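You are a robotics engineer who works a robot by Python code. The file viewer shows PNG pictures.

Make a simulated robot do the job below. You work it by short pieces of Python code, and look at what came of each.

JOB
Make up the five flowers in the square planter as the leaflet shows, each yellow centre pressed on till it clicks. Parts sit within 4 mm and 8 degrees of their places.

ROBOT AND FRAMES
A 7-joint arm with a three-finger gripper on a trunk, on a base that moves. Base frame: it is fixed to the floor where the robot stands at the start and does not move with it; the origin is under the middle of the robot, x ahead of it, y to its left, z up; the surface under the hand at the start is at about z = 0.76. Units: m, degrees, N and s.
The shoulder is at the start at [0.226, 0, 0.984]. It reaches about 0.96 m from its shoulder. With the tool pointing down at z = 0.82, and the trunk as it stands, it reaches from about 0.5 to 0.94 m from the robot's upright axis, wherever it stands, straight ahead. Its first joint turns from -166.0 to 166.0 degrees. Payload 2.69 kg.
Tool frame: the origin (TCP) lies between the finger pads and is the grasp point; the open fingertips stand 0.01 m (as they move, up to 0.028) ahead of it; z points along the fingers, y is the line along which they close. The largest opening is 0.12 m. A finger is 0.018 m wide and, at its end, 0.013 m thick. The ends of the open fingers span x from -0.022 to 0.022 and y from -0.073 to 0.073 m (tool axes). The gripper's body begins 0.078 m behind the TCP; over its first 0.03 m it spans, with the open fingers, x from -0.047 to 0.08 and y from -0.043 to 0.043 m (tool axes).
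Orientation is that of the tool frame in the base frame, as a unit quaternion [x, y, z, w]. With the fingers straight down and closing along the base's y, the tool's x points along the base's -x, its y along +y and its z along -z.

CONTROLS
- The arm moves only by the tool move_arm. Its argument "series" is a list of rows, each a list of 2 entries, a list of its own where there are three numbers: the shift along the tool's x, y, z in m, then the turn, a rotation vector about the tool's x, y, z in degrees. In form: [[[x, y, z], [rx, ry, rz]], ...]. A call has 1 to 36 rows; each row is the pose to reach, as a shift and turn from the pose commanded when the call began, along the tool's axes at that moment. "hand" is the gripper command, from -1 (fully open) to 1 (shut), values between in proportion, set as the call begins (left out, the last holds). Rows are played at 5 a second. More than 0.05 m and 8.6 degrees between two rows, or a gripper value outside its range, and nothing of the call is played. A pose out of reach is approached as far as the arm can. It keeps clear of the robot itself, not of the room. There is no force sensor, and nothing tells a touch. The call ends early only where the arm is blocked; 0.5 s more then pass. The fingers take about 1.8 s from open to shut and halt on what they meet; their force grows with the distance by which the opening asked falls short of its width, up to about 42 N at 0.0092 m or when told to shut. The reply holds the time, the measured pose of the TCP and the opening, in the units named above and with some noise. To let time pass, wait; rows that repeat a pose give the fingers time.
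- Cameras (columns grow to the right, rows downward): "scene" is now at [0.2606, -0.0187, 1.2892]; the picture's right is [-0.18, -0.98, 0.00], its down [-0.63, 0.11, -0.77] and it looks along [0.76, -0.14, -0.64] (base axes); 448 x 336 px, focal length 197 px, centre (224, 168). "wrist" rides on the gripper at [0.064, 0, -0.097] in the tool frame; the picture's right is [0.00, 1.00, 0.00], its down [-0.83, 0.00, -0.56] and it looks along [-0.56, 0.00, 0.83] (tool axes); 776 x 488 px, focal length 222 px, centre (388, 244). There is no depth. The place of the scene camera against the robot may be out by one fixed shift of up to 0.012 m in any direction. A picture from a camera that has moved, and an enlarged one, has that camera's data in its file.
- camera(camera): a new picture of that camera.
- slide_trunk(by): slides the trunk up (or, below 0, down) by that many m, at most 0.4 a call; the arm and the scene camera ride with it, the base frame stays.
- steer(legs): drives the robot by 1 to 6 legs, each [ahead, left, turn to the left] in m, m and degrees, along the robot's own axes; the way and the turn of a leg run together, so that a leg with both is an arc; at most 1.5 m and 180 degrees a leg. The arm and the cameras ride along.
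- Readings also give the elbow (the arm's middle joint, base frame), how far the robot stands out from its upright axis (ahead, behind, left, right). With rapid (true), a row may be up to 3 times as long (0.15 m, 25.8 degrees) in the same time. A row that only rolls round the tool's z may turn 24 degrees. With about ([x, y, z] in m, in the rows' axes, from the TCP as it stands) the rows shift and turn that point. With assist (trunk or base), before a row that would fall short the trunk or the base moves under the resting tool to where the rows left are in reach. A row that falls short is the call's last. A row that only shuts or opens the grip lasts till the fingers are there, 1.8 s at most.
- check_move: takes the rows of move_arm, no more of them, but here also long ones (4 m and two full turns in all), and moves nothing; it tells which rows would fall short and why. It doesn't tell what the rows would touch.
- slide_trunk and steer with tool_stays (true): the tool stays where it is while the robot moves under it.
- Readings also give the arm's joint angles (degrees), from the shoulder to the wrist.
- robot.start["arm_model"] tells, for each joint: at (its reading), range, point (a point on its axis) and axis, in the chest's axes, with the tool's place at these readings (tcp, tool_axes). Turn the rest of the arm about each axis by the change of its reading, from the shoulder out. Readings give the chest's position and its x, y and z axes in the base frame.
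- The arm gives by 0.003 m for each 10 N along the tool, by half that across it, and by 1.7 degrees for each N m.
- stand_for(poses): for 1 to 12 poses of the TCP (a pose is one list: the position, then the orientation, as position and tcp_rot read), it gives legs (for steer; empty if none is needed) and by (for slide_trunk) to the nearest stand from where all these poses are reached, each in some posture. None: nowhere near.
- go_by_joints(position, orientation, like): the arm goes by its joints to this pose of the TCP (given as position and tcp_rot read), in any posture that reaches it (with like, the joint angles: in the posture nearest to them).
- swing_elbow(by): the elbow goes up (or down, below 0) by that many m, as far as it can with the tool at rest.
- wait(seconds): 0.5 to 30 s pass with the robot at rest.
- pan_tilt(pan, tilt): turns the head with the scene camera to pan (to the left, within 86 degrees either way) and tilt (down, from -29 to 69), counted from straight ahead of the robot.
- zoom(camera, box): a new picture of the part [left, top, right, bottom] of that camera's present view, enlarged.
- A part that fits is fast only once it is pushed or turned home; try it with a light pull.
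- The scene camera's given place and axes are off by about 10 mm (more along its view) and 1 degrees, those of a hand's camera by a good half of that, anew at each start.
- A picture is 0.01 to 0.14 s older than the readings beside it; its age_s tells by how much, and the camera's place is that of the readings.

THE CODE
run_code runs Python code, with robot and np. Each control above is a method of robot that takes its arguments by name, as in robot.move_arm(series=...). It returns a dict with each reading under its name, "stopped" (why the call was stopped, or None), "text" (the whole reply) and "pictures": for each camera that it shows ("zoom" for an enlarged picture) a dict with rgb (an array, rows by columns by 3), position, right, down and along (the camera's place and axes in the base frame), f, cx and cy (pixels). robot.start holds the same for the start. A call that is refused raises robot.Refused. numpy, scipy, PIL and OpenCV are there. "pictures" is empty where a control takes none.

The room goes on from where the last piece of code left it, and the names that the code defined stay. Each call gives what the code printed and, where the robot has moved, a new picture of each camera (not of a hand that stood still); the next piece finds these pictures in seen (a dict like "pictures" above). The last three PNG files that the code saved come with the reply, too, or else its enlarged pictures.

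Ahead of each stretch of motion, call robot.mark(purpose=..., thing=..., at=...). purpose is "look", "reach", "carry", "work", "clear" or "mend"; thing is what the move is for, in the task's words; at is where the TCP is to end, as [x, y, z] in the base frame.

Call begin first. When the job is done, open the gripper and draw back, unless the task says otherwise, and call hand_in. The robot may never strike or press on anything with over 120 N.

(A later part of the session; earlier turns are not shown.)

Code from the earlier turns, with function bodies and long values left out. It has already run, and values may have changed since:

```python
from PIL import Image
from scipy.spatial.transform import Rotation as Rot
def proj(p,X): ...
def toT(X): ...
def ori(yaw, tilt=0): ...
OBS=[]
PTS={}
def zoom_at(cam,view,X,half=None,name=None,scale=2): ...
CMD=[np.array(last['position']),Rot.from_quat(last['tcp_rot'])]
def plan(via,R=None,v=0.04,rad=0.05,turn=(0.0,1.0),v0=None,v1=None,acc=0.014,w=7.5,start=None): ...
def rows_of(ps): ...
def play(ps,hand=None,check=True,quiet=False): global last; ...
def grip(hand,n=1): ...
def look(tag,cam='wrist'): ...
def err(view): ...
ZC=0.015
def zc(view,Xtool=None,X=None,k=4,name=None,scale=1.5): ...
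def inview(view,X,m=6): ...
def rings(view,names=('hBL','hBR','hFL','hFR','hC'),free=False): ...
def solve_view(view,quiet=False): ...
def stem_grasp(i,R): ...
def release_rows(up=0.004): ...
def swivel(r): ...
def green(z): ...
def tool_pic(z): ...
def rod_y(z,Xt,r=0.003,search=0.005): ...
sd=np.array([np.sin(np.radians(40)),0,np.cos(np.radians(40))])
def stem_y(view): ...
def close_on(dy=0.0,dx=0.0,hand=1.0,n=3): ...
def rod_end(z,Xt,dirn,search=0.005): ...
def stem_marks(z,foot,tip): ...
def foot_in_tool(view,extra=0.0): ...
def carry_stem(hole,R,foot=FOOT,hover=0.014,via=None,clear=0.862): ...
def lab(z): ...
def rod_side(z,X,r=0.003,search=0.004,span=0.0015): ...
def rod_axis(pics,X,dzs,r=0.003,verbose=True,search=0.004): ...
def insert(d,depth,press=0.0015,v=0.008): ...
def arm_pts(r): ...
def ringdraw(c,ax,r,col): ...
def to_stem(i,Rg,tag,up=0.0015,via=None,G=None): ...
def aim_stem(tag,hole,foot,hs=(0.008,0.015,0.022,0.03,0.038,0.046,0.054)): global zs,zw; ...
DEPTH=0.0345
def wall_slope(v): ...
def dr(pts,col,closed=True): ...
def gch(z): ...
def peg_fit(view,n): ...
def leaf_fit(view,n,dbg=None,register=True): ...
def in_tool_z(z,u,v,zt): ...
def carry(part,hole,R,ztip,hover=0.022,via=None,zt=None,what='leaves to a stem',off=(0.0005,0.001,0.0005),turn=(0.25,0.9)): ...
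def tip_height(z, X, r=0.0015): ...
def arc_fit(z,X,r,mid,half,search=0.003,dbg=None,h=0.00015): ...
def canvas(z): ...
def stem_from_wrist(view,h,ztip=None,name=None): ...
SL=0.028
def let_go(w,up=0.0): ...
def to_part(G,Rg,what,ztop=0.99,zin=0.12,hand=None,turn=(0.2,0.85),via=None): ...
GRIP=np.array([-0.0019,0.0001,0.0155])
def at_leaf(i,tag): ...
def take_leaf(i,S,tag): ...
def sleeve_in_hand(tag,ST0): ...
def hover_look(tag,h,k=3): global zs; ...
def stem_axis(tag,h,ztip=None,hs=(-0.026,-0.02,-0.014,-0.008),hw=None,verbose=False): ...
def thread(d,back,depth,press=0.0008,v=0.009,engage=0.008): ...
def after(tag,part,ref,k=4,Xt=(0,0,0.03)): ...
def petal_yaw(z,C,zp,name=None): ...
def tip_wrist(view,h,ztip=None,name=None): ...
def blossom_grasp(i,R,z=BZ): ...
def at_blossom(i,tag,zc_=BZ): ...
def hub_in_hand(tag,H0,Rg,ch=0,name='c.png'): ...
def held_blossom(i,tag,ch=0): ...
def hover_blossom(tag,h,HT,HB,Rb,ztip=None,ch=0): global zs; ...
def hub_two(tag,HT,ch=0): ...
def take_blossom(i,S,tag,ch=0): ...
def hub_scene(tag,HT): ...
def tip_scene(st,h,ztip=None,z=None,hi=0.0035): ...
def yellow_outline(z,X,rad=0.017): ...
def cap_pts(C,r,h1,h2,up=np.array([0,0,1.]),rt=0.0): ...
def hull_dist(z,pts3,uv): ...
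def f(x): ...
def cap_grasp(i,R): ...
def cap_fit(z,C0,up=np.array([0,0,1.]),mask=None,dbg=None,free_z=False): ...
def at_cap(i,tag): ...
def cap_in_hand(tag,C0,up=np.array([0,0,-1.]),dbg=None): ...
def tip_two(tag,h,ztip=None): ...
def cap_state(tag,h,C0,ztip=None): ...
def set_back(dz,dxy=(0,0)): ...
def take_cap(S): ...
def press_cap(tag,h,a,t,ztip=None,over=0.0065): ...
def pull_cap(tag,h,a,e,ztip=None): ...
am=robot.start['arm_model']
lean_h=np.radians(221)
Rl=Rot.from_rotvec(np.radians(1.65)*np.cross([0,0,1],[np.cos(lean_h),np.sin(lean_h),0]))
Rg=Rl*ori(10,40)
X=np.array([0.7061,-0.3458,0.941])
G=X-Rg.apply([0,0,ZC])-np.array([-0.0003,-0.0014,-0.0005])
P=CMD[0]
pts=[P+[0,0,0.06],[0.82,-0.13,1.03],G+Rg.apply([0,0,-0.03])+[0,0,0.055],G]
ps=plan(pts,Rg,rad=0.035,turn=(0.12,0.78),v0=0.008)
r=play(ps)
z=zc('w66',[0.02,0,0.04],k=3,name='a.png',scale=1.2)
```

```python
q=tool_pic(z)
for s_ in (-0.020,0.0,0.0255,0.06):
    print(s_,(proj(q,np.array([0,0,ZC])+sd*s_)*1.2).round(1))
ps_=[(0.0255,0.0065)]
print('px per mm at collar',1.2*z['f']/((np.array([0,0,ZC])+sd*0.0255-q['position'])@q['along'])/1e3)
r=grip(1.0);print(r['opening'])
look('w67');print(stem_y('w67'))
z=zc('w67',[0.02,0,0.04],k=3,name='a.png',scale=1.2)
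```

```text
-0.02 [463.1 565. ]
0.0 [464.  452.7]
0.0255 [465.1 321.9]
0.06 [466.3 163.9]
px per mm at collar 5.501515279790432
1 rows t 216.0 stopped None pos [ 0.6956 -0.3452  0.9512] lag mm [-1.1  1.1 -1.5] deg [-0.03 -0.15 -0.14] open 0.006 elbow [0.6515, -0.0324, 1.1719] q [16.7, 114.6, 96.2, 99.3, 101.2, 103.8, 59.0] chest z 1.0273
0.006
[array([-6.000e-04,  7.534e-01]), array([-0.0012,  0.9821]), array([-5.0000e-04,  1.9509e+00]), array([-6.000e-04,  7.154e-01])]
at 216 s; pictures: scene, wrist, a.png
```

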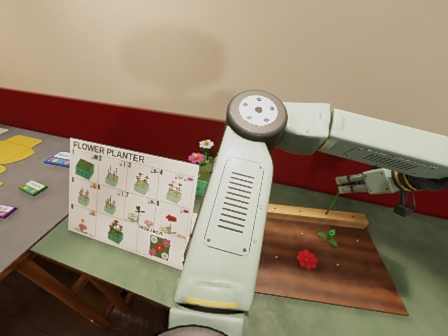

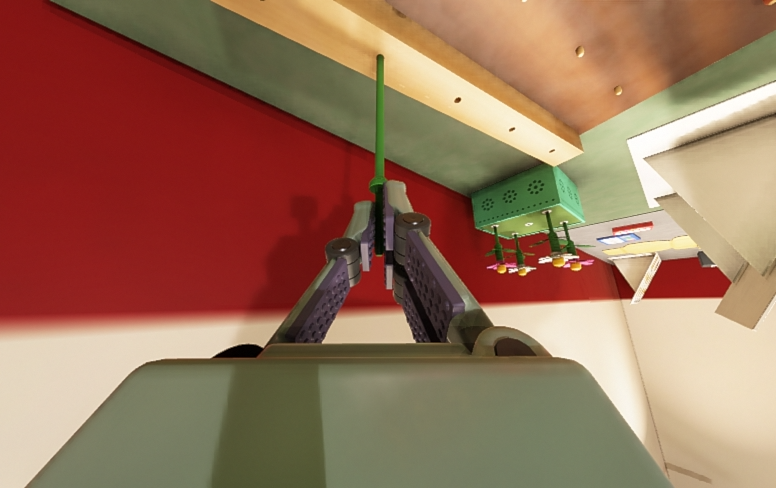

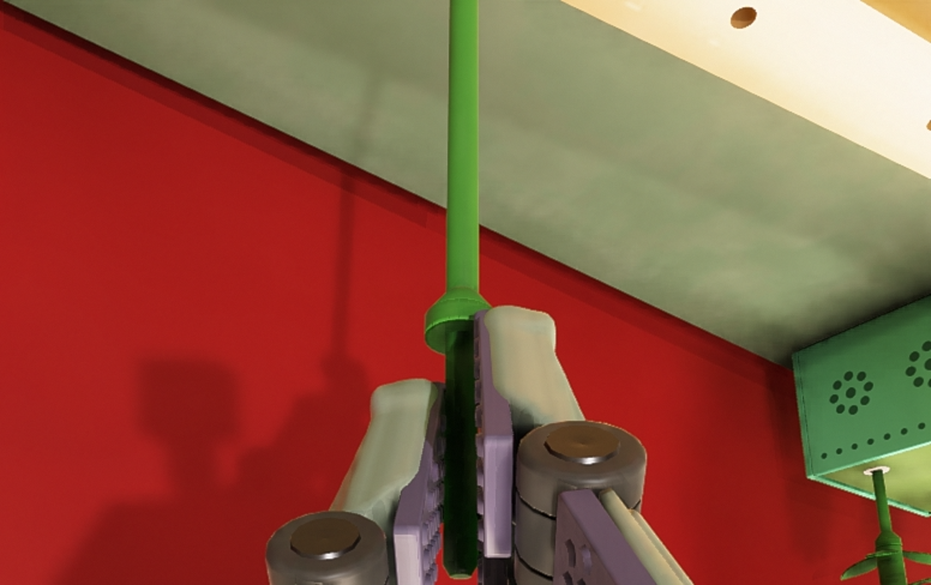

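```python
LF=np.array([0,-0.0005,ZC])+sd*0.1667
Rp=ori(55,40)
H=PTS['hC']
E=H+[0,0,0.014]-Rp.apply(LF)+[0.0005,0.0015,0.0008]
P=CMD[0];up=Rl.apply([0,0,1])
zt=E[2]+(0.965-H[2]-0.014)
pts=[P+up*0.075,[0.80,-0.20,zt-0.005],np.r_[E[:2],zt+0.005],E]
ps=plan(pts,Rp,rad=0.04,v0=0.005,acc=0.008,turn=(0.16,0.72))
print(len(ps),robot.check_move(series=rows_of(ps))['text'])
for p,R_ in ps:
    f=p+R_.apply(LF)
    print(p.round(3),f.round(3),'n',round(toT(f)[0],3),'nearest corner',round(min(np.hypot(*(f-PTS['h'+h])[:2]) for h in ('FL','FR','BL','BR')),3))
```

```text
21 would fall short: row 9, 10, 11, 12, 13, 14 (row 9: joint 2, 6 at its end (1 is at the shoulder); short by 0.04 m and 7.0 degrees; another posture of the arm reaches the last pose; with assist the robot looks for a place from which the rows are in reach)
[ 0.696 -0.346  0.962] [ 0.71  -0.342  0.784] n 0.788 nearest corner 0.367
[ 0.696 -0.347  0.978] [ 0.71  -0.342  0.8  ] n 0.787 nearest corner 0.367
[ 0.696 -0.346  1.002] [ 0.71  -0.342  0.824] n 0.787 nearest corner 0.367
[ 0.703 -0.336  1.031] [ 0.717 -0.332  0.853] n 0.789 nearest corner 0.355
[ 0.72  -0.312  1.055] [ 0.734 -0.307  0.877] n 0.793 nearest corner 0.325
[ 0.74  -0.285  1.075] [ 0.752 -0.279  0.897] n 0.796 nearest corner 0.292
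[ 0.759 -0.257  1.096] [ 0.771 -0.252  0.918] n 0.8 nearest corner 0.258
[ 0.779 -0.23   1.116] [ 0.79  -0.224  0.938] n 0.804 nearest corner 0.225
[ 0.799 -0.202  1.133] [ 0.809 -0.195  0.955] n 0.808 nearest corner 0.191
[ 0.822 -0.171  1.14 ] [ 0.831 -0.163  0.962] n 0.812 nearest corner 0.153
[ 0.845 -0.139  1.142] [ 0.853 -0.132  0.964] n 0.818 nearest corner 0.116
[ 0.869 -0.108  1.144] [ 0.876 -0.1    0.966] n 0.823 nearest corner 0.08
[ 0.892 -0.076  1.145] [ 0.899 -0.069  0.967] n 0.829 nearest corner 0.05
[ 0.916 -0.045  1.147] [ 0.922 -0.038  0.969] n 0.835 nearest corner 0.039
[ 0.936 -0.018  1.142] [ 0.942 -0.011  0.964] n 0.84 nearest corner 0.056
[ 0.944 -0.007  1.116] [0.95  0.001 0.938] n 0.843 nearest corner 0.065
[ 0.944 -0.007  1.09 ] [0.95  0.001 0.912] n 0.843 nearest corner 0.065
[ 0.944 -0.007  1.069] [0.95  0.001 0.891] n 0.843 nearest corner 0.065
[ 0.944 -0.007  1.053] [0.95  0.001 0.875] n 0.843 nearest corner 0.065
[ 0.944 -0.007  1.041] [0.95  0.001 0.863] n 0.843 nearest corner 0.065
[ 0.944 -0.007  1.034] [0.95  0.001 0.856] n 0.843 nearest corner 0.065
at 216 s; pictures: scene, wrist
```

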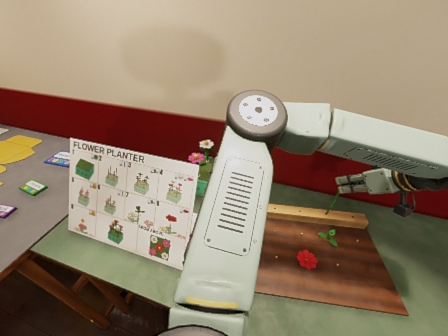

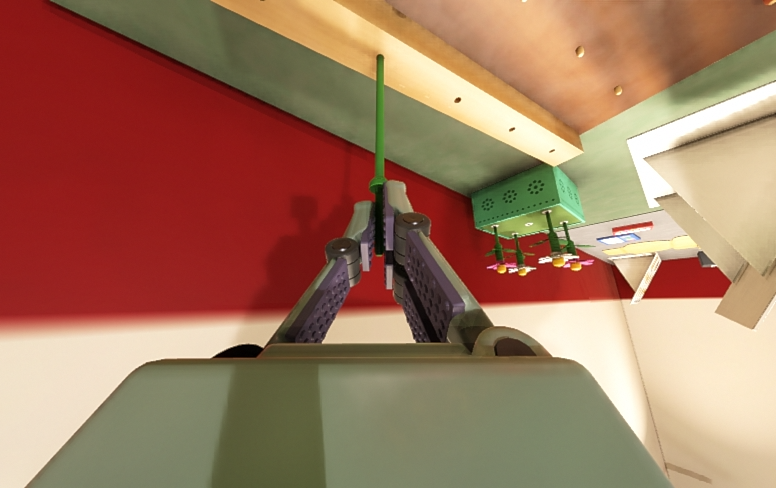

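```python
def foot_plan(yaw,zf,turn):
    Rp=ori(yaw,40)
    E=H+[0,0,0.014]-Rp.apply(LF)+[0.0005,0.0015,0.0008]
    zt=E[2]+(zf-H[2]-0.014);u=np.array([np.cos(np.radians(62.5)),np.sin(np.radians(62.5)),0])
    pts=[P+up*0.07,np.r_[(E-u*0.14)[:2],zt],np.r_[E[:2],zt],E]
    return plan(pts,Rp,rad=0.04,v0=0.005,acc=0.008,turn=turn),Rp,E
for yaw,zf,turn in ((55,0.956,(0.3,0.97)),(55,0.956,(0.45,0.97)),(52,0.956,(0.5,0.98))):
    ps,Rp,E=foot_plan(yaw,zf,turn);tx=robot.check_move(series=rows_of(ps))['text'];print(yaw,zf,turn,len(ps),tx)
    if 'every row' in tx: break
for p,R_ in ps:
    f=p+R_.apply(LF)
    print(p.round(3),f.round(3),'n',round(toT(f)[0],3),'nearest corner',round(min(np.hypot(*(f-PTS['h'+h])[:2]) for h in ('FL','FR','BL','BR')),3))
```

```text
55 0.956 (0.3, 0.97) 20 every row is in reach
[ 0.696 -0.346  0.962] [ 0.71  -0.342  0.784] n 0.788 nearest corner 0.367
[ 0.696 -0.347  0.979] [ 0.71  -0.342  0.801] n 0.787 nearest corner 0.367
[ 0.697 -0.346  1.003] [ 0.71  -0.341  0.825] n 0.788 nearest corner 0.366
[ 0.709 -0.331  1.029] [ 0.723 -0.327  0.851] n 0.792 nearest corner 0.347
[ 0.732 -0.304  1.045] [ 0.746 -0.3    0.867] n 0.8 nearest corner 0.313
[ 0.756 -0.276  1.06 ] [ 0.77  -0.271  0.882] n 0.808 nearest corner 0.277
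[ 0.78  -0.248  1.074] [ 0.793 -0.243  0.897] n 0.816 nearest corner 0.241
[ 0.804 -0.22   1.089] [ 0.817 -0.214  0.911] n 0.824 nearest corner 0.206
[ 0.828 -0.191  1.104] [ 0.84  -0.186  0.926] n 0.831 nearest corner 0.172
[ 0.852 -0.163  1.118] [ 0.864 -0.157  0.94 ] n 0.838 nearest corner 0.138
[ 0.876 -0.133  1.13 ] [ 0.886 -0.127  0.952] n 0.844 nearest corner 0.105
[ 0.896 -0.1    1.135] [ 0.905 -0.093  0.957] n 0.846 nearest corner 0.07
[ 0.914 -0.065  1.135] [ 0.923 -0.057  0.957] n 0.845 nearest corner 0.047
[ 0.931 -0.033  1.134] [ 0.938 -0.025  0.956] n 0.844 nearest corner 0.05
[ 0.942 -0.011  1.117] [ 0.949 -0.003  0.939] n 0.844 nearest corner 0.064
[ 0.944 -0.007  1.092] [0.951 0.001 0.914] n 0.843 nearest corner 0.065
[ 0.944 -0.007  1.07 ] [0.951 0.001 0.892] n 0.843 nearest corner 0.065
[ 0.944 -0.007  1.053] [0.95  0.001 0.875] n 0.843 nearest corner 0.065
[ 0.944 -0.007  1.041] [0.95  0.001 0.863] n 0.843 nearest corner 0.065
[ 0.944 -0.007  1.034] [0.95  0.001 0.856] n 0.843 nearest corner 0.065
at 216 s; pictures: scene, wrist
```

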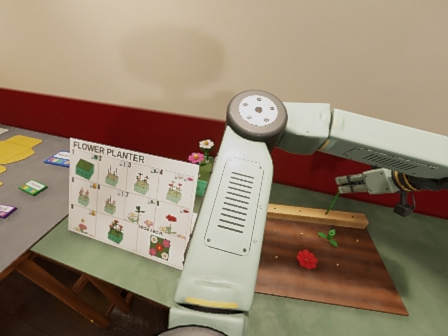

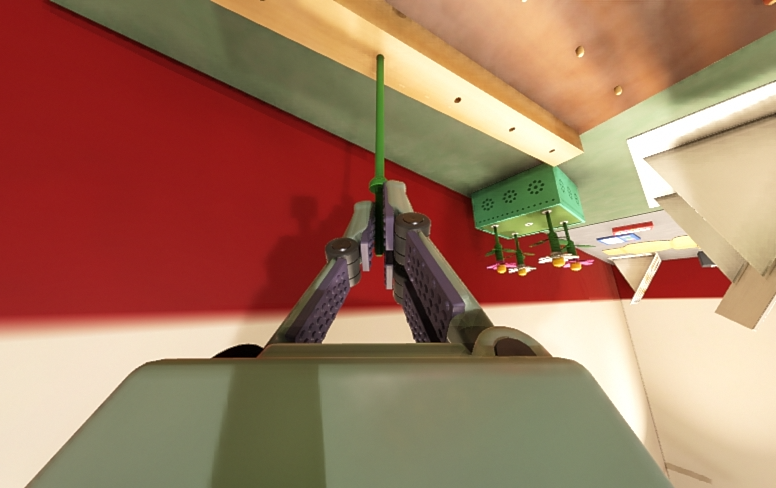

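```python
robot.mark(purpose='carry',thing='long stem to the centre hole',at=list(map(float,E-[0,0,0.049])))
r=play(ps);print(swivel(r))
d,foot=aim_stem('w68','hC',LF,hs=(0.008,0.015,0.022,0.03,0.04,0.05,0.06,0.07,0.08,0.09,0.10,0.11,0.12))
```

```text
20 rows t 220.4 stopped None pos [ 0.9453 -0.0073  1.0327] lag mm [ 0.8 -0.5 -1.1] deg [-0.09  0.1   0.16] open 0.006 elbow [0.6641, 0.1745, 1.1805] q [-19.8, 115.1, 90.8, 81.7, 102.1, 109.5, 69.9] chest z 1.0273
17.670801583366732
w68 registered on ['hBL', 'hFL', 'hC'] [-1.7  0.1 -0.1] [0.   0.03 0.02] max res 0.5
w68 tcp [ 0.9445 -0.0081  1.032 ] minus cmd mm [-0.  -1.3 -1.9] deg [-0.1  -0.02  0.14]
s68 registered on ['hBL', 'hBR', 'hFL', 'hFR', 'hC'] [ 0.1  0.  -0. ] [0. 0. 0.] max res 0.6
expected foot minus hole [ 0.5 -0.1 12.9]
[(0.008, np.float64(0.43), np.float64(5.8)), (0.015, np.float64(0.84), np.float64(4.8)), (0.022, np.float64(-0.42), np.float64(7.0)), (0.03, np.float64(1.21), np.float64(4.8)), (0.04, np.float64(0.57), np.float64(5.7)), (0.05, np.float64(0.41), np.float64(6.5)), (0.06, np.float64(0.33), np.float64(6.4)), (0.07, np.float64(0.32), np.float64(6.3)), (0.08, np.float64(0.24), np.float64(6.2)), (0.09, np.float64(-0.09), np.float64(6.7)), (0.1, np.float64(-0.06), np.float64(6.0)), (0.11, np.float64(-0.05), np.float64(5.8)), (0.12, np.float64(6.32), np.float64(5.9))]
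[(0.008, np.float64(0.47), np.float64(5.9)), (0.015, np.float64(0.44), np.float64(5.9)), (0.022, np.float64(0.42), np.float64(5.9)), (0.03, np.float64(0.39), np.float64(5.9)), (0.04, np.float64(0.39), np.float64(5.8)), (0.05, np.float64(0.36), np.float64(5.8)), (0.06, np.float64(0.33), np.float64(5.8)), (0.07, np.float64(0.31), np.float64(5.8)), (0.08, np.float64(0.32), np.float64(5.8)), (0.09, np.float64(0.31), np.float64(5.9)), (0.1, np.float64(0.39), np.float64(5.8)), (0.11, np.float64(0.48), np.float64(5.7)), (0.12, np.float64(0.57), np.float64(5.6))]
foot minus hole mm [ 0.6  0.8 11.5] lean [-0.3 -0.4] in tool [ 1.075e-01 -1.000e-04  1.443e-01]
at 220 s; pictures: scene, wrist, b.png, a.png
```

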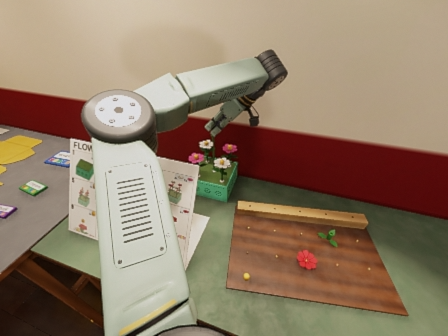

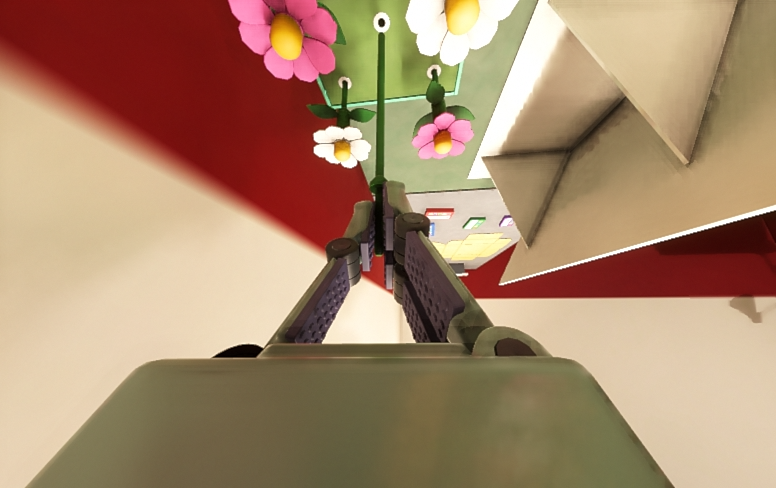

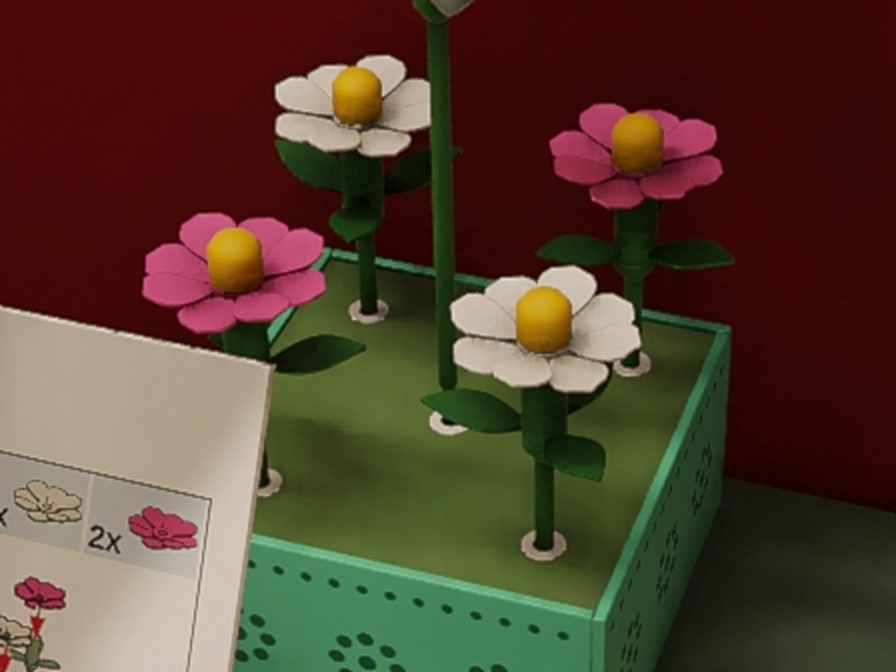

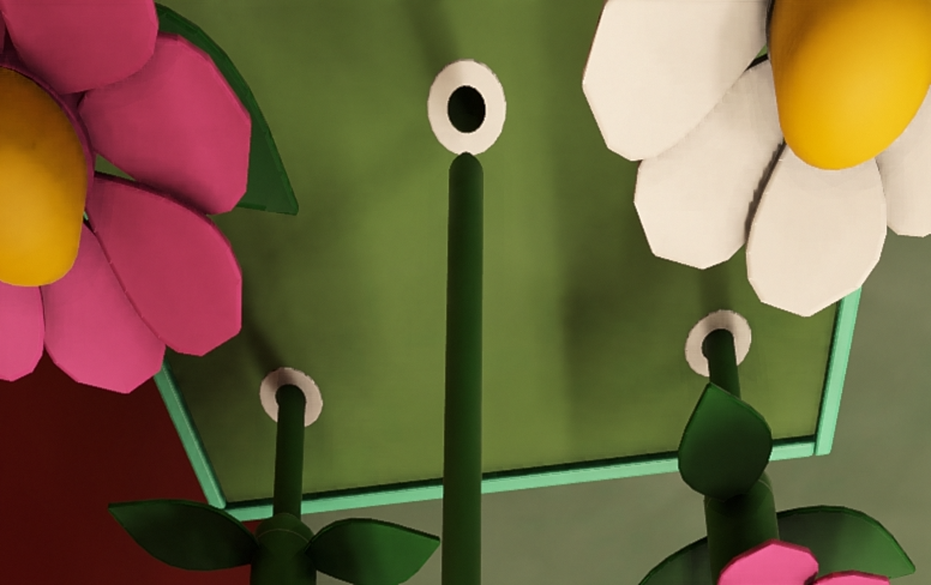

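```python
sl=np.radians([-0.3,-0.35])
ax=np.array([sl[0],sl[1],1.]);ax/=np.linalg.norm(ax)
Rc=Rot.from_rotvec(np.cross(ax,[0,0,1.]))
R2=Rc*CMD[1];P=CMD[0]
c=-np.r_[d[:2],0]+CMD[1].apply(foot)-R2.apply(foot);print(c*1e3)
Eb=P+c+[0,0,-d[2]-DEPTH-0.0015]
robot.mark(purpose='carry',thing='long stem into the centre hole',at=list(map(float,Eb)))
ps=plan([P+c+[0,0,-0.004],Eb],R2,v=0.008,v0=0.004,v1=0.003,rad=0.003,acc=0.002,turn=(0,0.09))
r=play(ps)
look('w69');rings('w69');solve_view('w69');P,R=err('w69')
print('foot minus hole',((P+R.apply(foot)-PTS['hC'])*1e3).round(1))
look('s69','scene');rings('s69');solve_view('s69')
zs=zoom_at('scene','s69',PTS['hC']+[0,0,0.07],6,'b.png',2)
z=zc('w69',[0.02,0,0.04],k=3,name='a.png',scale=1.2)
```

```text
[0.30341433 0.32039672 0.07754274]
8 rows t 222.4 stopped None pos [ 0.9447 -0.0074  0.9854] lag mm [-0.1 -0.9 -1. ] deg [-0.26 -0.07  0.25] open 0.006 elbow [0.6681, 0.1791, 1.1615] q [-20.8, 111.9, 93.0, 85.4, 103.5, 107.0, 66.0] chest z 1.0273
w69 registered on ['hBL', 'hC'] [-0.   0.2 -0.1] [0. 0. 0.] max res 0.3
w69 tcp [ 0.9444 -0.007   0.9855] minus cmd mm [-0.4 -0.6 -1. ] deg [-0.22 -0.07  0.19]
foot minus hole [ -0.2   0.3 -35.1]
s69 registered on ['hBL', 'hBR', 'hFL', 'hFR', 'hC'] [ 0.1  0.  -0. ] [ 0.  0. -0.] max res 0.7
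at 222 s; pictures: scene, wrist, b.png, a.png
```

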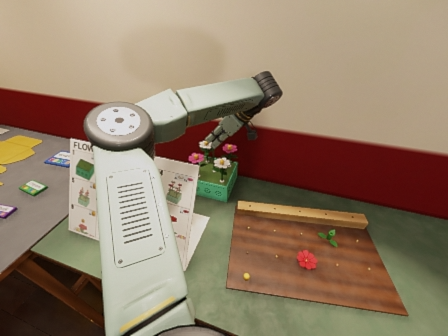

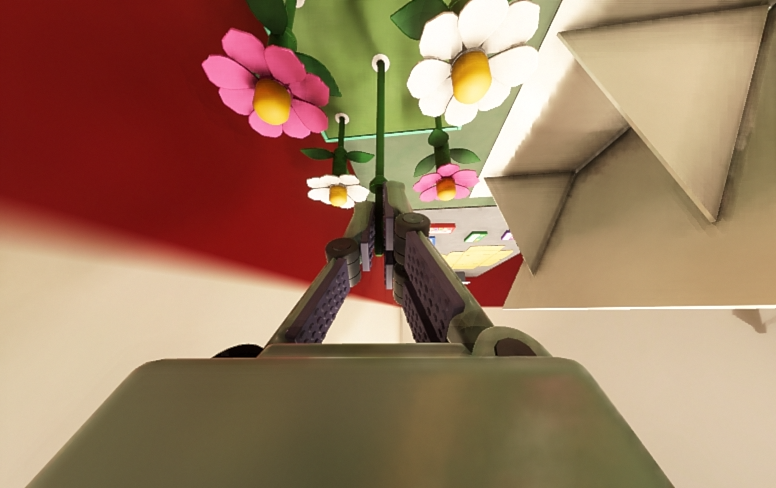

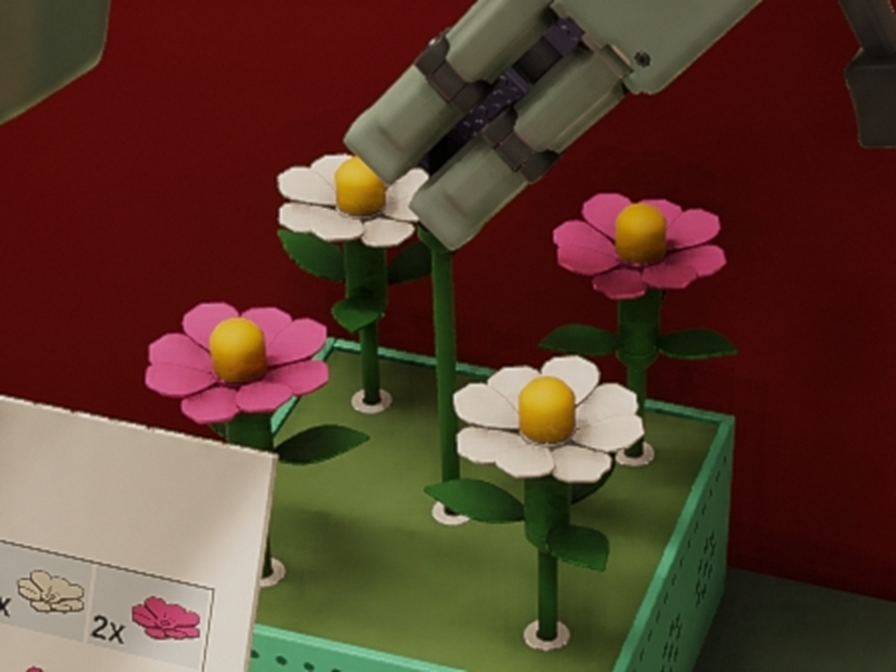

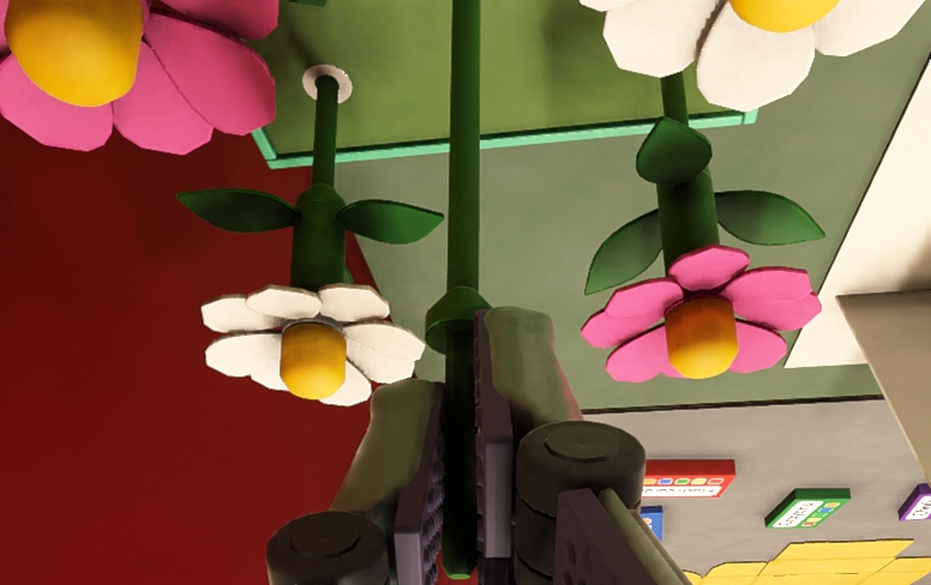

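```python
let_go(0.03)
look('w70');rings('w70');solve_view('w70');look('s70','scene');rings('s70');solve_view('s70')
zs=zoom_at('scene','s70',PTS['hC']+[0,0,0.07],6);zw=zc('w70',X=PTS['hC']+[0,0,0.09],k=2.5)
Xf,sl=rod_axis([zs,zw],PTS['hC'],[(0.05,0.06,0.07,0.08,0.09),(0.01,0.03,0.05,0.07,0.09,0.125,0.14,0.148)],search=0.005)
print('axis at soil',((Xf-PTS['hC'])*1e3).round(1),'tip',((Xf[:2]+sl*0.154-PTS['hC'][:2])*1e3).round(1))
print(GRIP,SL,PTS['leaf4'])
Rg=ori(62.2,0);G=PTS['leaf4']-Rg.apply(GRIP)-np.array([-0.0005,-0.0014,-0.0006])
P=CMD[0];back=CMD[1].apply([0,0,-0.055])
pts=[P+back,[0.80,-0.19,1.02],G+[0,0,0.14],G]
ps=plan(pts,Rg,rad=0.04,turn=(0.14,0.8),v0=0.008)
print(len(ps),robot.check_move(series=rows_of(ps))['text'])
for p,R_ in ps[:8]: print(p.round(3),(p+R_.apply([0.022,0,0.028])).round(3),(p+R_.apply([-0.022,0,0.028])).round(3))
```

```text
w70 registered on ['hBL', 'hC'] [ 0.   0.2 -0.1] [0.   0.01 0.  ] max res 0.4
s70 registered on ['hBL', 'hBR', 'hFL', 'hFR', 'hC'] [ 0.1  0.  -0. ] [ 0. -0. -0.] max res 0.6
[(0.05, np.float64(-0.52), np.float64(6.0)), (0.06, np.float64(-0.63), np.float64(5.4)), (0.07, np.float64(-0.55), np.float64(6.4)), (0.08, np.float64(-0.66), np.float64(6.3)), (0.09, np.float64(-0.5), np.float64(6.1))]
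[(0.01, np.float64(0.24), np.float64(5.8)), (0.03, np.float64(0.24), np.float64(5.9)), (0.05, np.float64(0.23), np.float64(5.9)), (0.07, np.float64(0.21), np.float64(5.8)), (0.09, np.float64(0.15), np.float64(5.9)), (0.125, np.float64(0.14), np.float64(5.9)), (0.14, np.float64(0.13), np.float64(5.9)), (0.148, np.float64(0.08), np.float64(5.8))]
axis at soil [-0.7 -0.5  0. ] tip [-0.5 -0.5]
[-0.0019  0.0001  0.0155] 0.028 [ 0.64350939 -0.32169314  0.79634536]
18 every row is in reach
[ 0.939 -0.014  0.998] [ 0.94  -0.013  0.962] [0.959 0.014 0.99 ]
[ 0.928 -0.03   1.017] [ 0.929 -0.029  0.982] [ 9.48e-01 -1.00e-03  1.01e+00]
[ 0.906 -0.059  1.027] [ 0.906 -0.058  0.992] [ 0.926 -0.03   1.02 ]
[ 0.881 -0.089  1.026] [ 0.881 -0.09   0.99 ] [ 0.901 -0.061  1.017]
[ 0.857 -0.12   1.024] [ 0.855 -0.122  0.989] [ 0.876 -0.092  1.013]
[ 0.832 -0.15   1.022] [ 0.83  -0.155  0.987] [ 0.85  -0.123  1.009]
[ 0.807 -0.18   1.019] [ 0.803 -0.187  0.985] [ 0.824 -0.153  1.003]
[ 0.78  -0.207  1.011] [ 0.774 -0.216  0.977] [ 0.796 -0.181  0.992]
at 223 s; pictures: scene, wrist, 933_zoom.png, 934_zoom.png, 935_zoom.png
```

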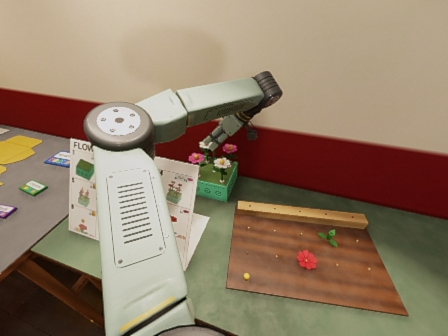

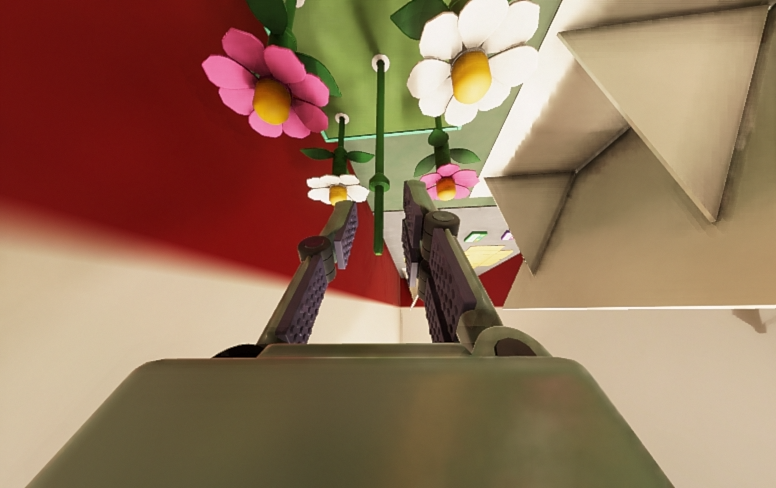

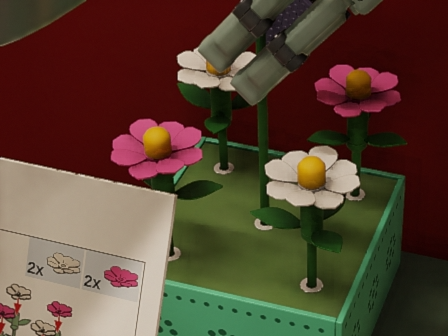

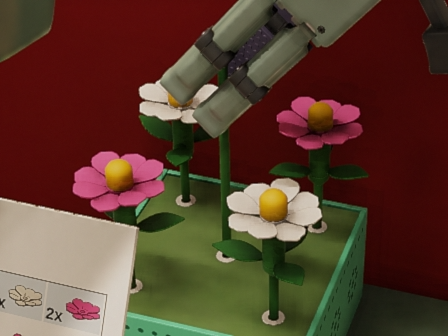

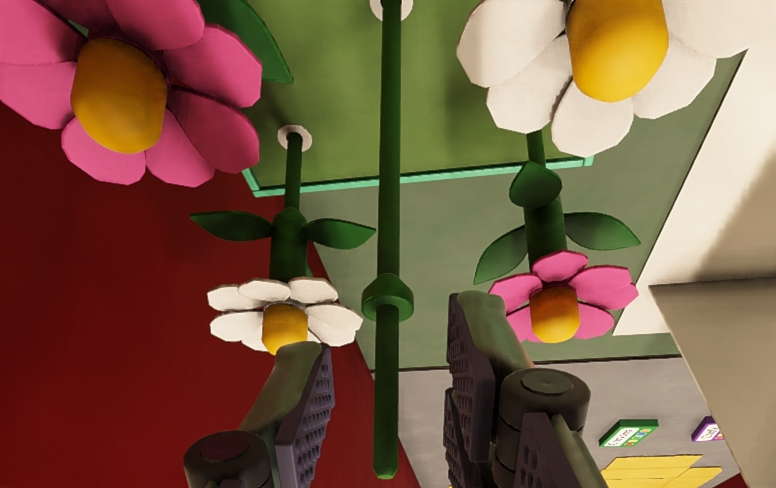

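```python
X=np.r_[PTS['hC'][:2]+[-0.0005,-0.0005],0.995]
zw=zc('w70',X=X,k=6);print('tip z',tip_height(zw,X))
robot.mark(purpose='reach',thing='leaves',at=list(map(float,G)))
r=play(ps);print(swivel(r))
S=at_leaf(4,'w71')
```

```text
tip z 0.9956689800622492
18 rows t 227.3 stopped None pos [ 0.6435 -0.3226  0.8118] lag mm [ 0.3 -0.6 -0.6] deg [ 0.16 -0.04  0.16] open 0.0301 elbow [0.7007, 0.034, 1.0558] q [4.1, 94.4, 90.8, 100.6, 85.8, 88.6, 12.9] chest z 1.028
4.099157567235221
leaf4 [-0.   1.5  0. ] 3.58 0.91
peg4 [0.6 1.6 0. ] 1.7 0.94
peg3 [0.8 2.4 0. ] 1.76 0.63
w71 registered on ['leaf4', 'peg4', 'peg3'] [-0.4 -1.6  0.1] [-0.04  0.01  0.04] max res 2.3
w71 tcp [ 0.6434 -0.3239  0.8125] minus cmd mm [ 0.2 -1.9  0.1] deg [ 0.26 -0.04  0.22]
sleeve top in tool [-0.0019  0.0009  0.0162]
at 227 s; pictures: scene, wrist, a.png
```

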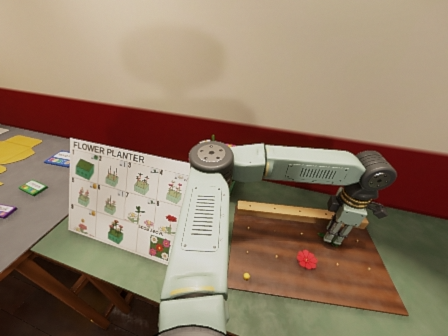

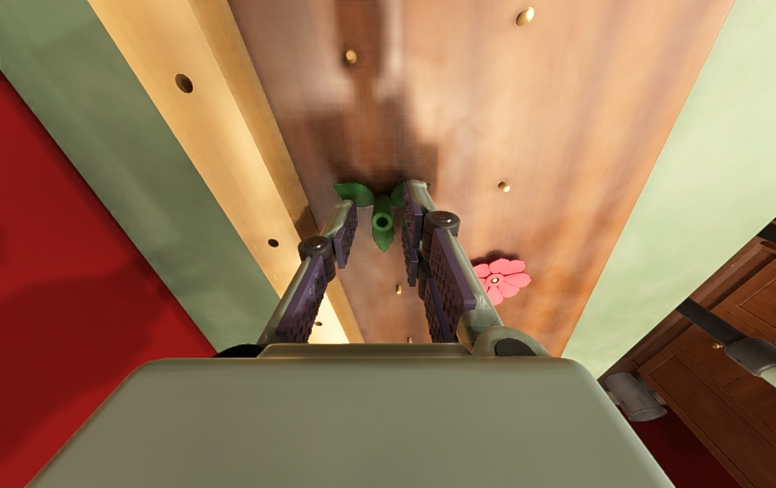

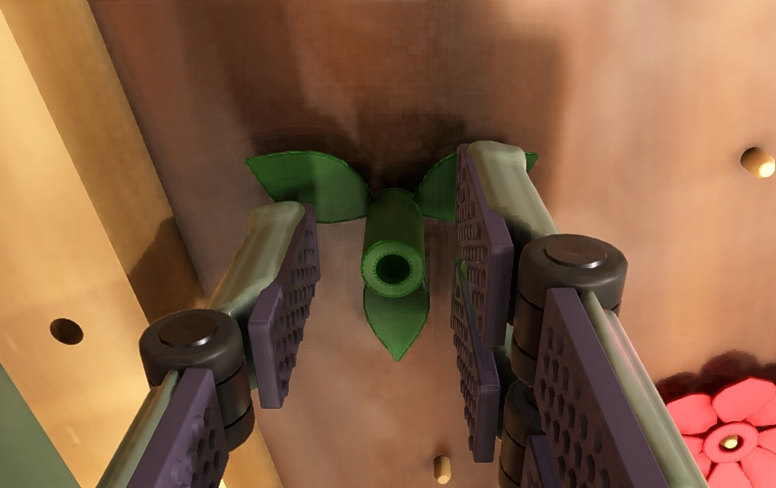

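```python
TIPC=0.9953
ST=take_leaf(4,S,'w71');SB=ST+[0,0,SL]
Rp=ori(17.5,0)
r=carry(SB,'hC',Rp,TIPC,hover=0.023,off=(0.0007-0.0005,0.002-0.0005,0.0012),what='leaves to the long stem',via=[[0.70,-0.26,1.03],[0.86,-0.095,1.066]])
def hover_lookC(tag,k=3):
    global zs
    look(tag);rings(tag);solve_view(tag);P,R=err(tag)
    st='s'+tag[1:];look(st,'scene');rings(st);solve_view(st)
    zs=zoom_at('scene',st,PTS['hC']+[0,0,0.14],6,'b.png',2)
    zc(tag,[0,0,0.06],k=k,name='a.png',scale=1.2);return P,R
P,R=hover_lookC('w72')
o,b=sleeve_in_hand('w72',ST);t=stem_axis('w72','C',TIPC)
print('tip z',tip_height(zs,t))
print('mouth - tip',((P+R.apply(b)-t)*1e3).round(1),((P+R.apply(o+[0,0,SL])-t)*1e3).round(1))
```

```text
4 rows t 229.3 stopped None pos [ 0.6427 -0.323   0.8111] lag mm [ 0.2 -1.4 -1.3] deg [-0.29 -0.18  0.22] open 0.0126 elbow [0.6991, 0.0367, 1.0528] q [3.8, 94.3, 90.8, 101.2, 86.0, 88.2, 12.6] chest z 1.028
21 rows t 234.0 stopped None pos [ 0.9469 -0.0018  1.0632] lag mm [-1.1 -2.2 -0.5] deg [0.21 0.15 0.22] open 0.0126 elbow [0.6673, 0.1838, 1.1621] q [-21.4, 110.8, 77.7, 56.6, 78.6, 111.3, 122.6] chest z 1.0278
swivel -0.2
w72 registered on ['hFR', 'hC'] [ 1.2  0.2 -0.8] [ 0.   -0.03  0.01] max res 7.5
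w72 tcp [ 0.9485 -0.0021  1.0626] minus cmd mm [ 0.5 -2.5 -1.1] deg [0.28 0.06 0.26]
s72 registered on ['hBL', 'hBR', 'hFL', 'hFR', 'hC'] [ 0.   0.  -0.1] [0. 0. 0.] max res 0.5
in hand: top [-0.0017 -0.0001  0.0162] [-0.0016  0.      0.0162] foot [-0.0018  0.0004  0.0442] [0.4  0.3  0.48]
   [(-0.52, 6.3), (6.35, 7.1), (-0.47, 6.3), (-0.52, 6.2)]
   [(-0.6, 5.8), (-0.61, 5.9), (-0.65, 5.9), (-0.66, 5.9)]
C tip off the hole mm [ 0.4 -0.6]
tip z 0.9953443014908353
mouth - tip [-0.3  0.4 23.1] [-0.4 -0.1 23.1]
at 234 s; pictures: scene, wrist, b.png, a.png, c.png
```

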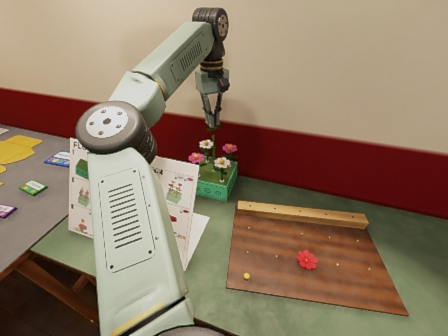

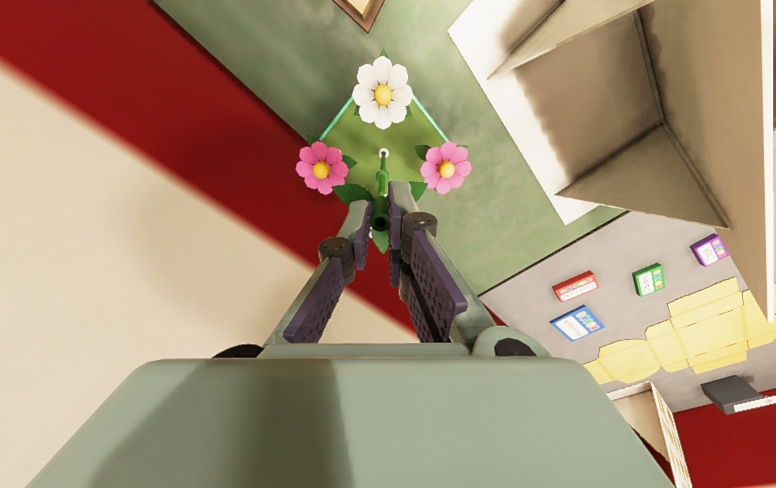

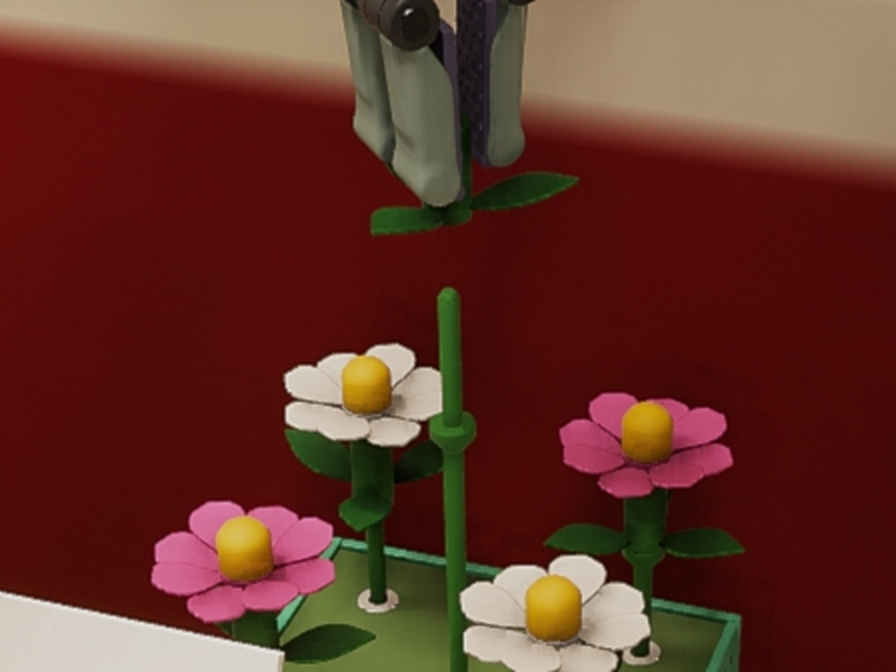

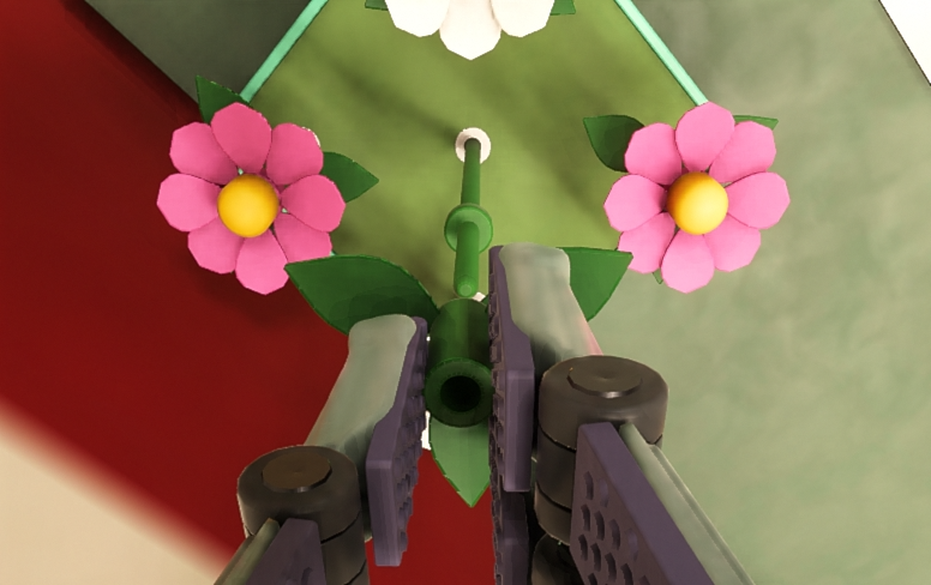

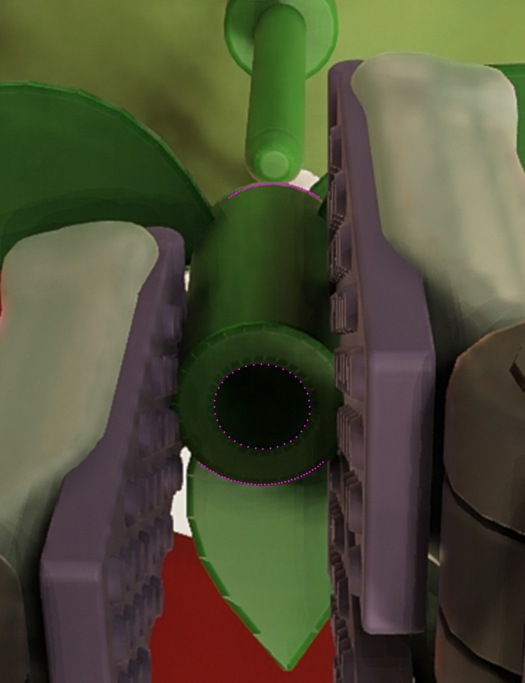

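```python
OBS[:]=[o_ for o_ in OBS if not(o_[0]=='w72' and o_[1]=='hFR')]
solve_view('w72');P,R=err('w72')
t=stem_axis('w72','C',TIPC)
X=np.r_[PTS['hC'][:2],TIPC];zw=zc('w72',X=X,k=6);v=X-zw['position'];hd_=np.degrees(np.arctan2(v[1],v[0]));im=canvas(zw)
a1,sa=arc_fit(zw,X-[0,0,0.0033],0.00295,hd_,110,search=0.003,dbg=im)
a2,sb=arc_fit(zw,X-[0,0,0.045],0.0065,hd_+180,70,search=0.003,dbg=im)
a3,sc_=arc_fit(zw,X,0.0015,hd_,180,search=0.002,dbg=im)
print('tip',((a1-X)*1e3).round(1),sa,'flat',((a3-X)*1e3).round(1),sc_,'collar',((a2-X)*1e3).round(1),sb)
Image.fromarray(im[100:800,450:1100]).save('c.png')
print('mouth',((P+R.apply(b)-X)*1e3).round(1),((P+R.apply(o+[0,0,SL])-X)*1e3).round(1))
Q,n,w,sc=rod_side(zs,P+R.apply(o+[0,0,SL-0.001]),0.0067,0.003,span=0.0005);print('sleeve foot sideways in scene',n@(Q-X)*1e3,w)
```

```text
w72 registered on ['hC'] [-0.4 -0.  -0.1] [-0.    0.02  0.  ] max res 0.2
w72 tcp [ 0.9469 -0.0023  1.0633] minus cmd mm [-1.2 -2.7 -0.4] deg [0.28 0.11 0.25]
   [(-0.52, 6.3), (6.35, 7.1), (-0.47, 6.3), (-0.52, 6.2)]
   [(-0.41, 6.0), (-0.42, 6.0), (-0.45, 6.0), (-0.46, 6.0)]
C tip off the hole mm [-0.2 -0.5]
tip [-0.6  1.9 -3.3] 0.5244921774744112 flat [-0.7 -0.6  0. ] 0.3644548098809521 collar [ -1.6  -0.7 -45. ] 0.4168018112717846
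mouth [-1.5 -0.4 23.8] [-1.6 -0.9 23.8]
sleeve foot sideways in scene -0.5076826662540246 0.014181802942489549
at 234 s; pictures: c.png
```

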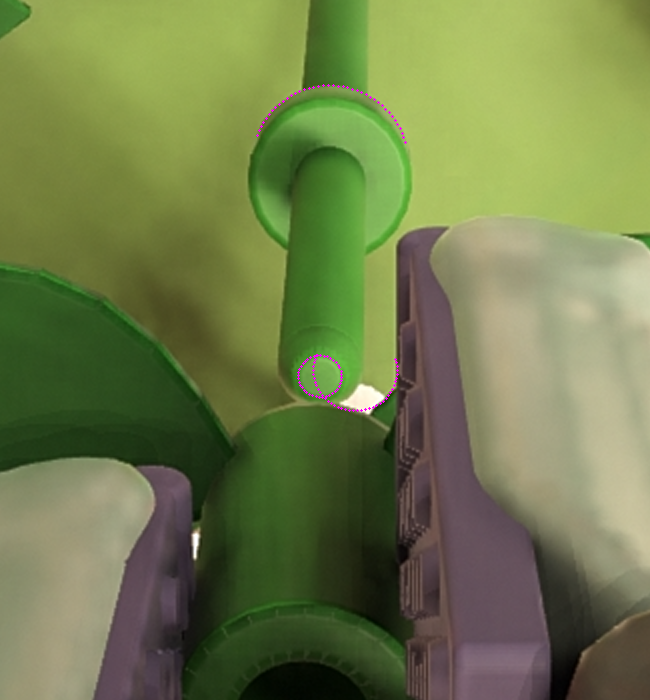

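```python
t=X+[-0.0005,-0.00055,0];M=P+R.apply((b+o+[0,0,SL])/2);d=M-t;print(d*1e3)
robot.mark(purpose='carry',thing='leaves onto the long stem',at=list(map(float,CMD[0]-d-[0,0,0.045])))
r=thread(d,t-X,0.045)
def ringsC(tag): return rings(tag,names=('hC',))
look('w73');ringsC('w73');solve_view('w73');P,R=err('w73')
print('mouth minus collar',((P+R.apply(SB)-X+[0,0,0.045])*1e3).round(1))
look('s73','scene');rings('s73');solve_view('s73')
zs=zoom_at('scene','s73',PTS['hC']+[0,0,0.10],6,'b.png',2);z=zc('w73',[0,0,0.03],k=4,name='a.png',scale=1.2)
```

```text
[-1.06952612 -0.11352337 23.82027053]
11 rows t 236.5 stopped None pos [9.497e-01 2.000e-04 9.950e-01] lag mm [ 0.1 -0.8  0.9] deg [0.1  0.13 0.22] open 0.0126 elbow [0.6716, 0.2094, 1.1286] q [-25.2, 105.1, 79.5, 65.5, 80.3, 105.7, 119.2] chest z 1.0279
w73 registered on ['hC'] [-0.7  0.3 -0.1] [0.01 0.02 0.  ] max res 0.3
w73 tcp [9.487e-01 2.000e-04 9.946e-01] minus cmd mm [-0.9 -0.8  0.5] deg [0.14 0.13 0.26]
mouth minus collar [0.8 1.4 0.1]
s73 registered on ['hBL', 'hBR', 'hFL', 'hFR', 'hC'] [ 0.1  0.  -0.1] [0. 0. 0.] max res 0.6
at 237 s; pictures: scene, wrist, b.png, a.png
```

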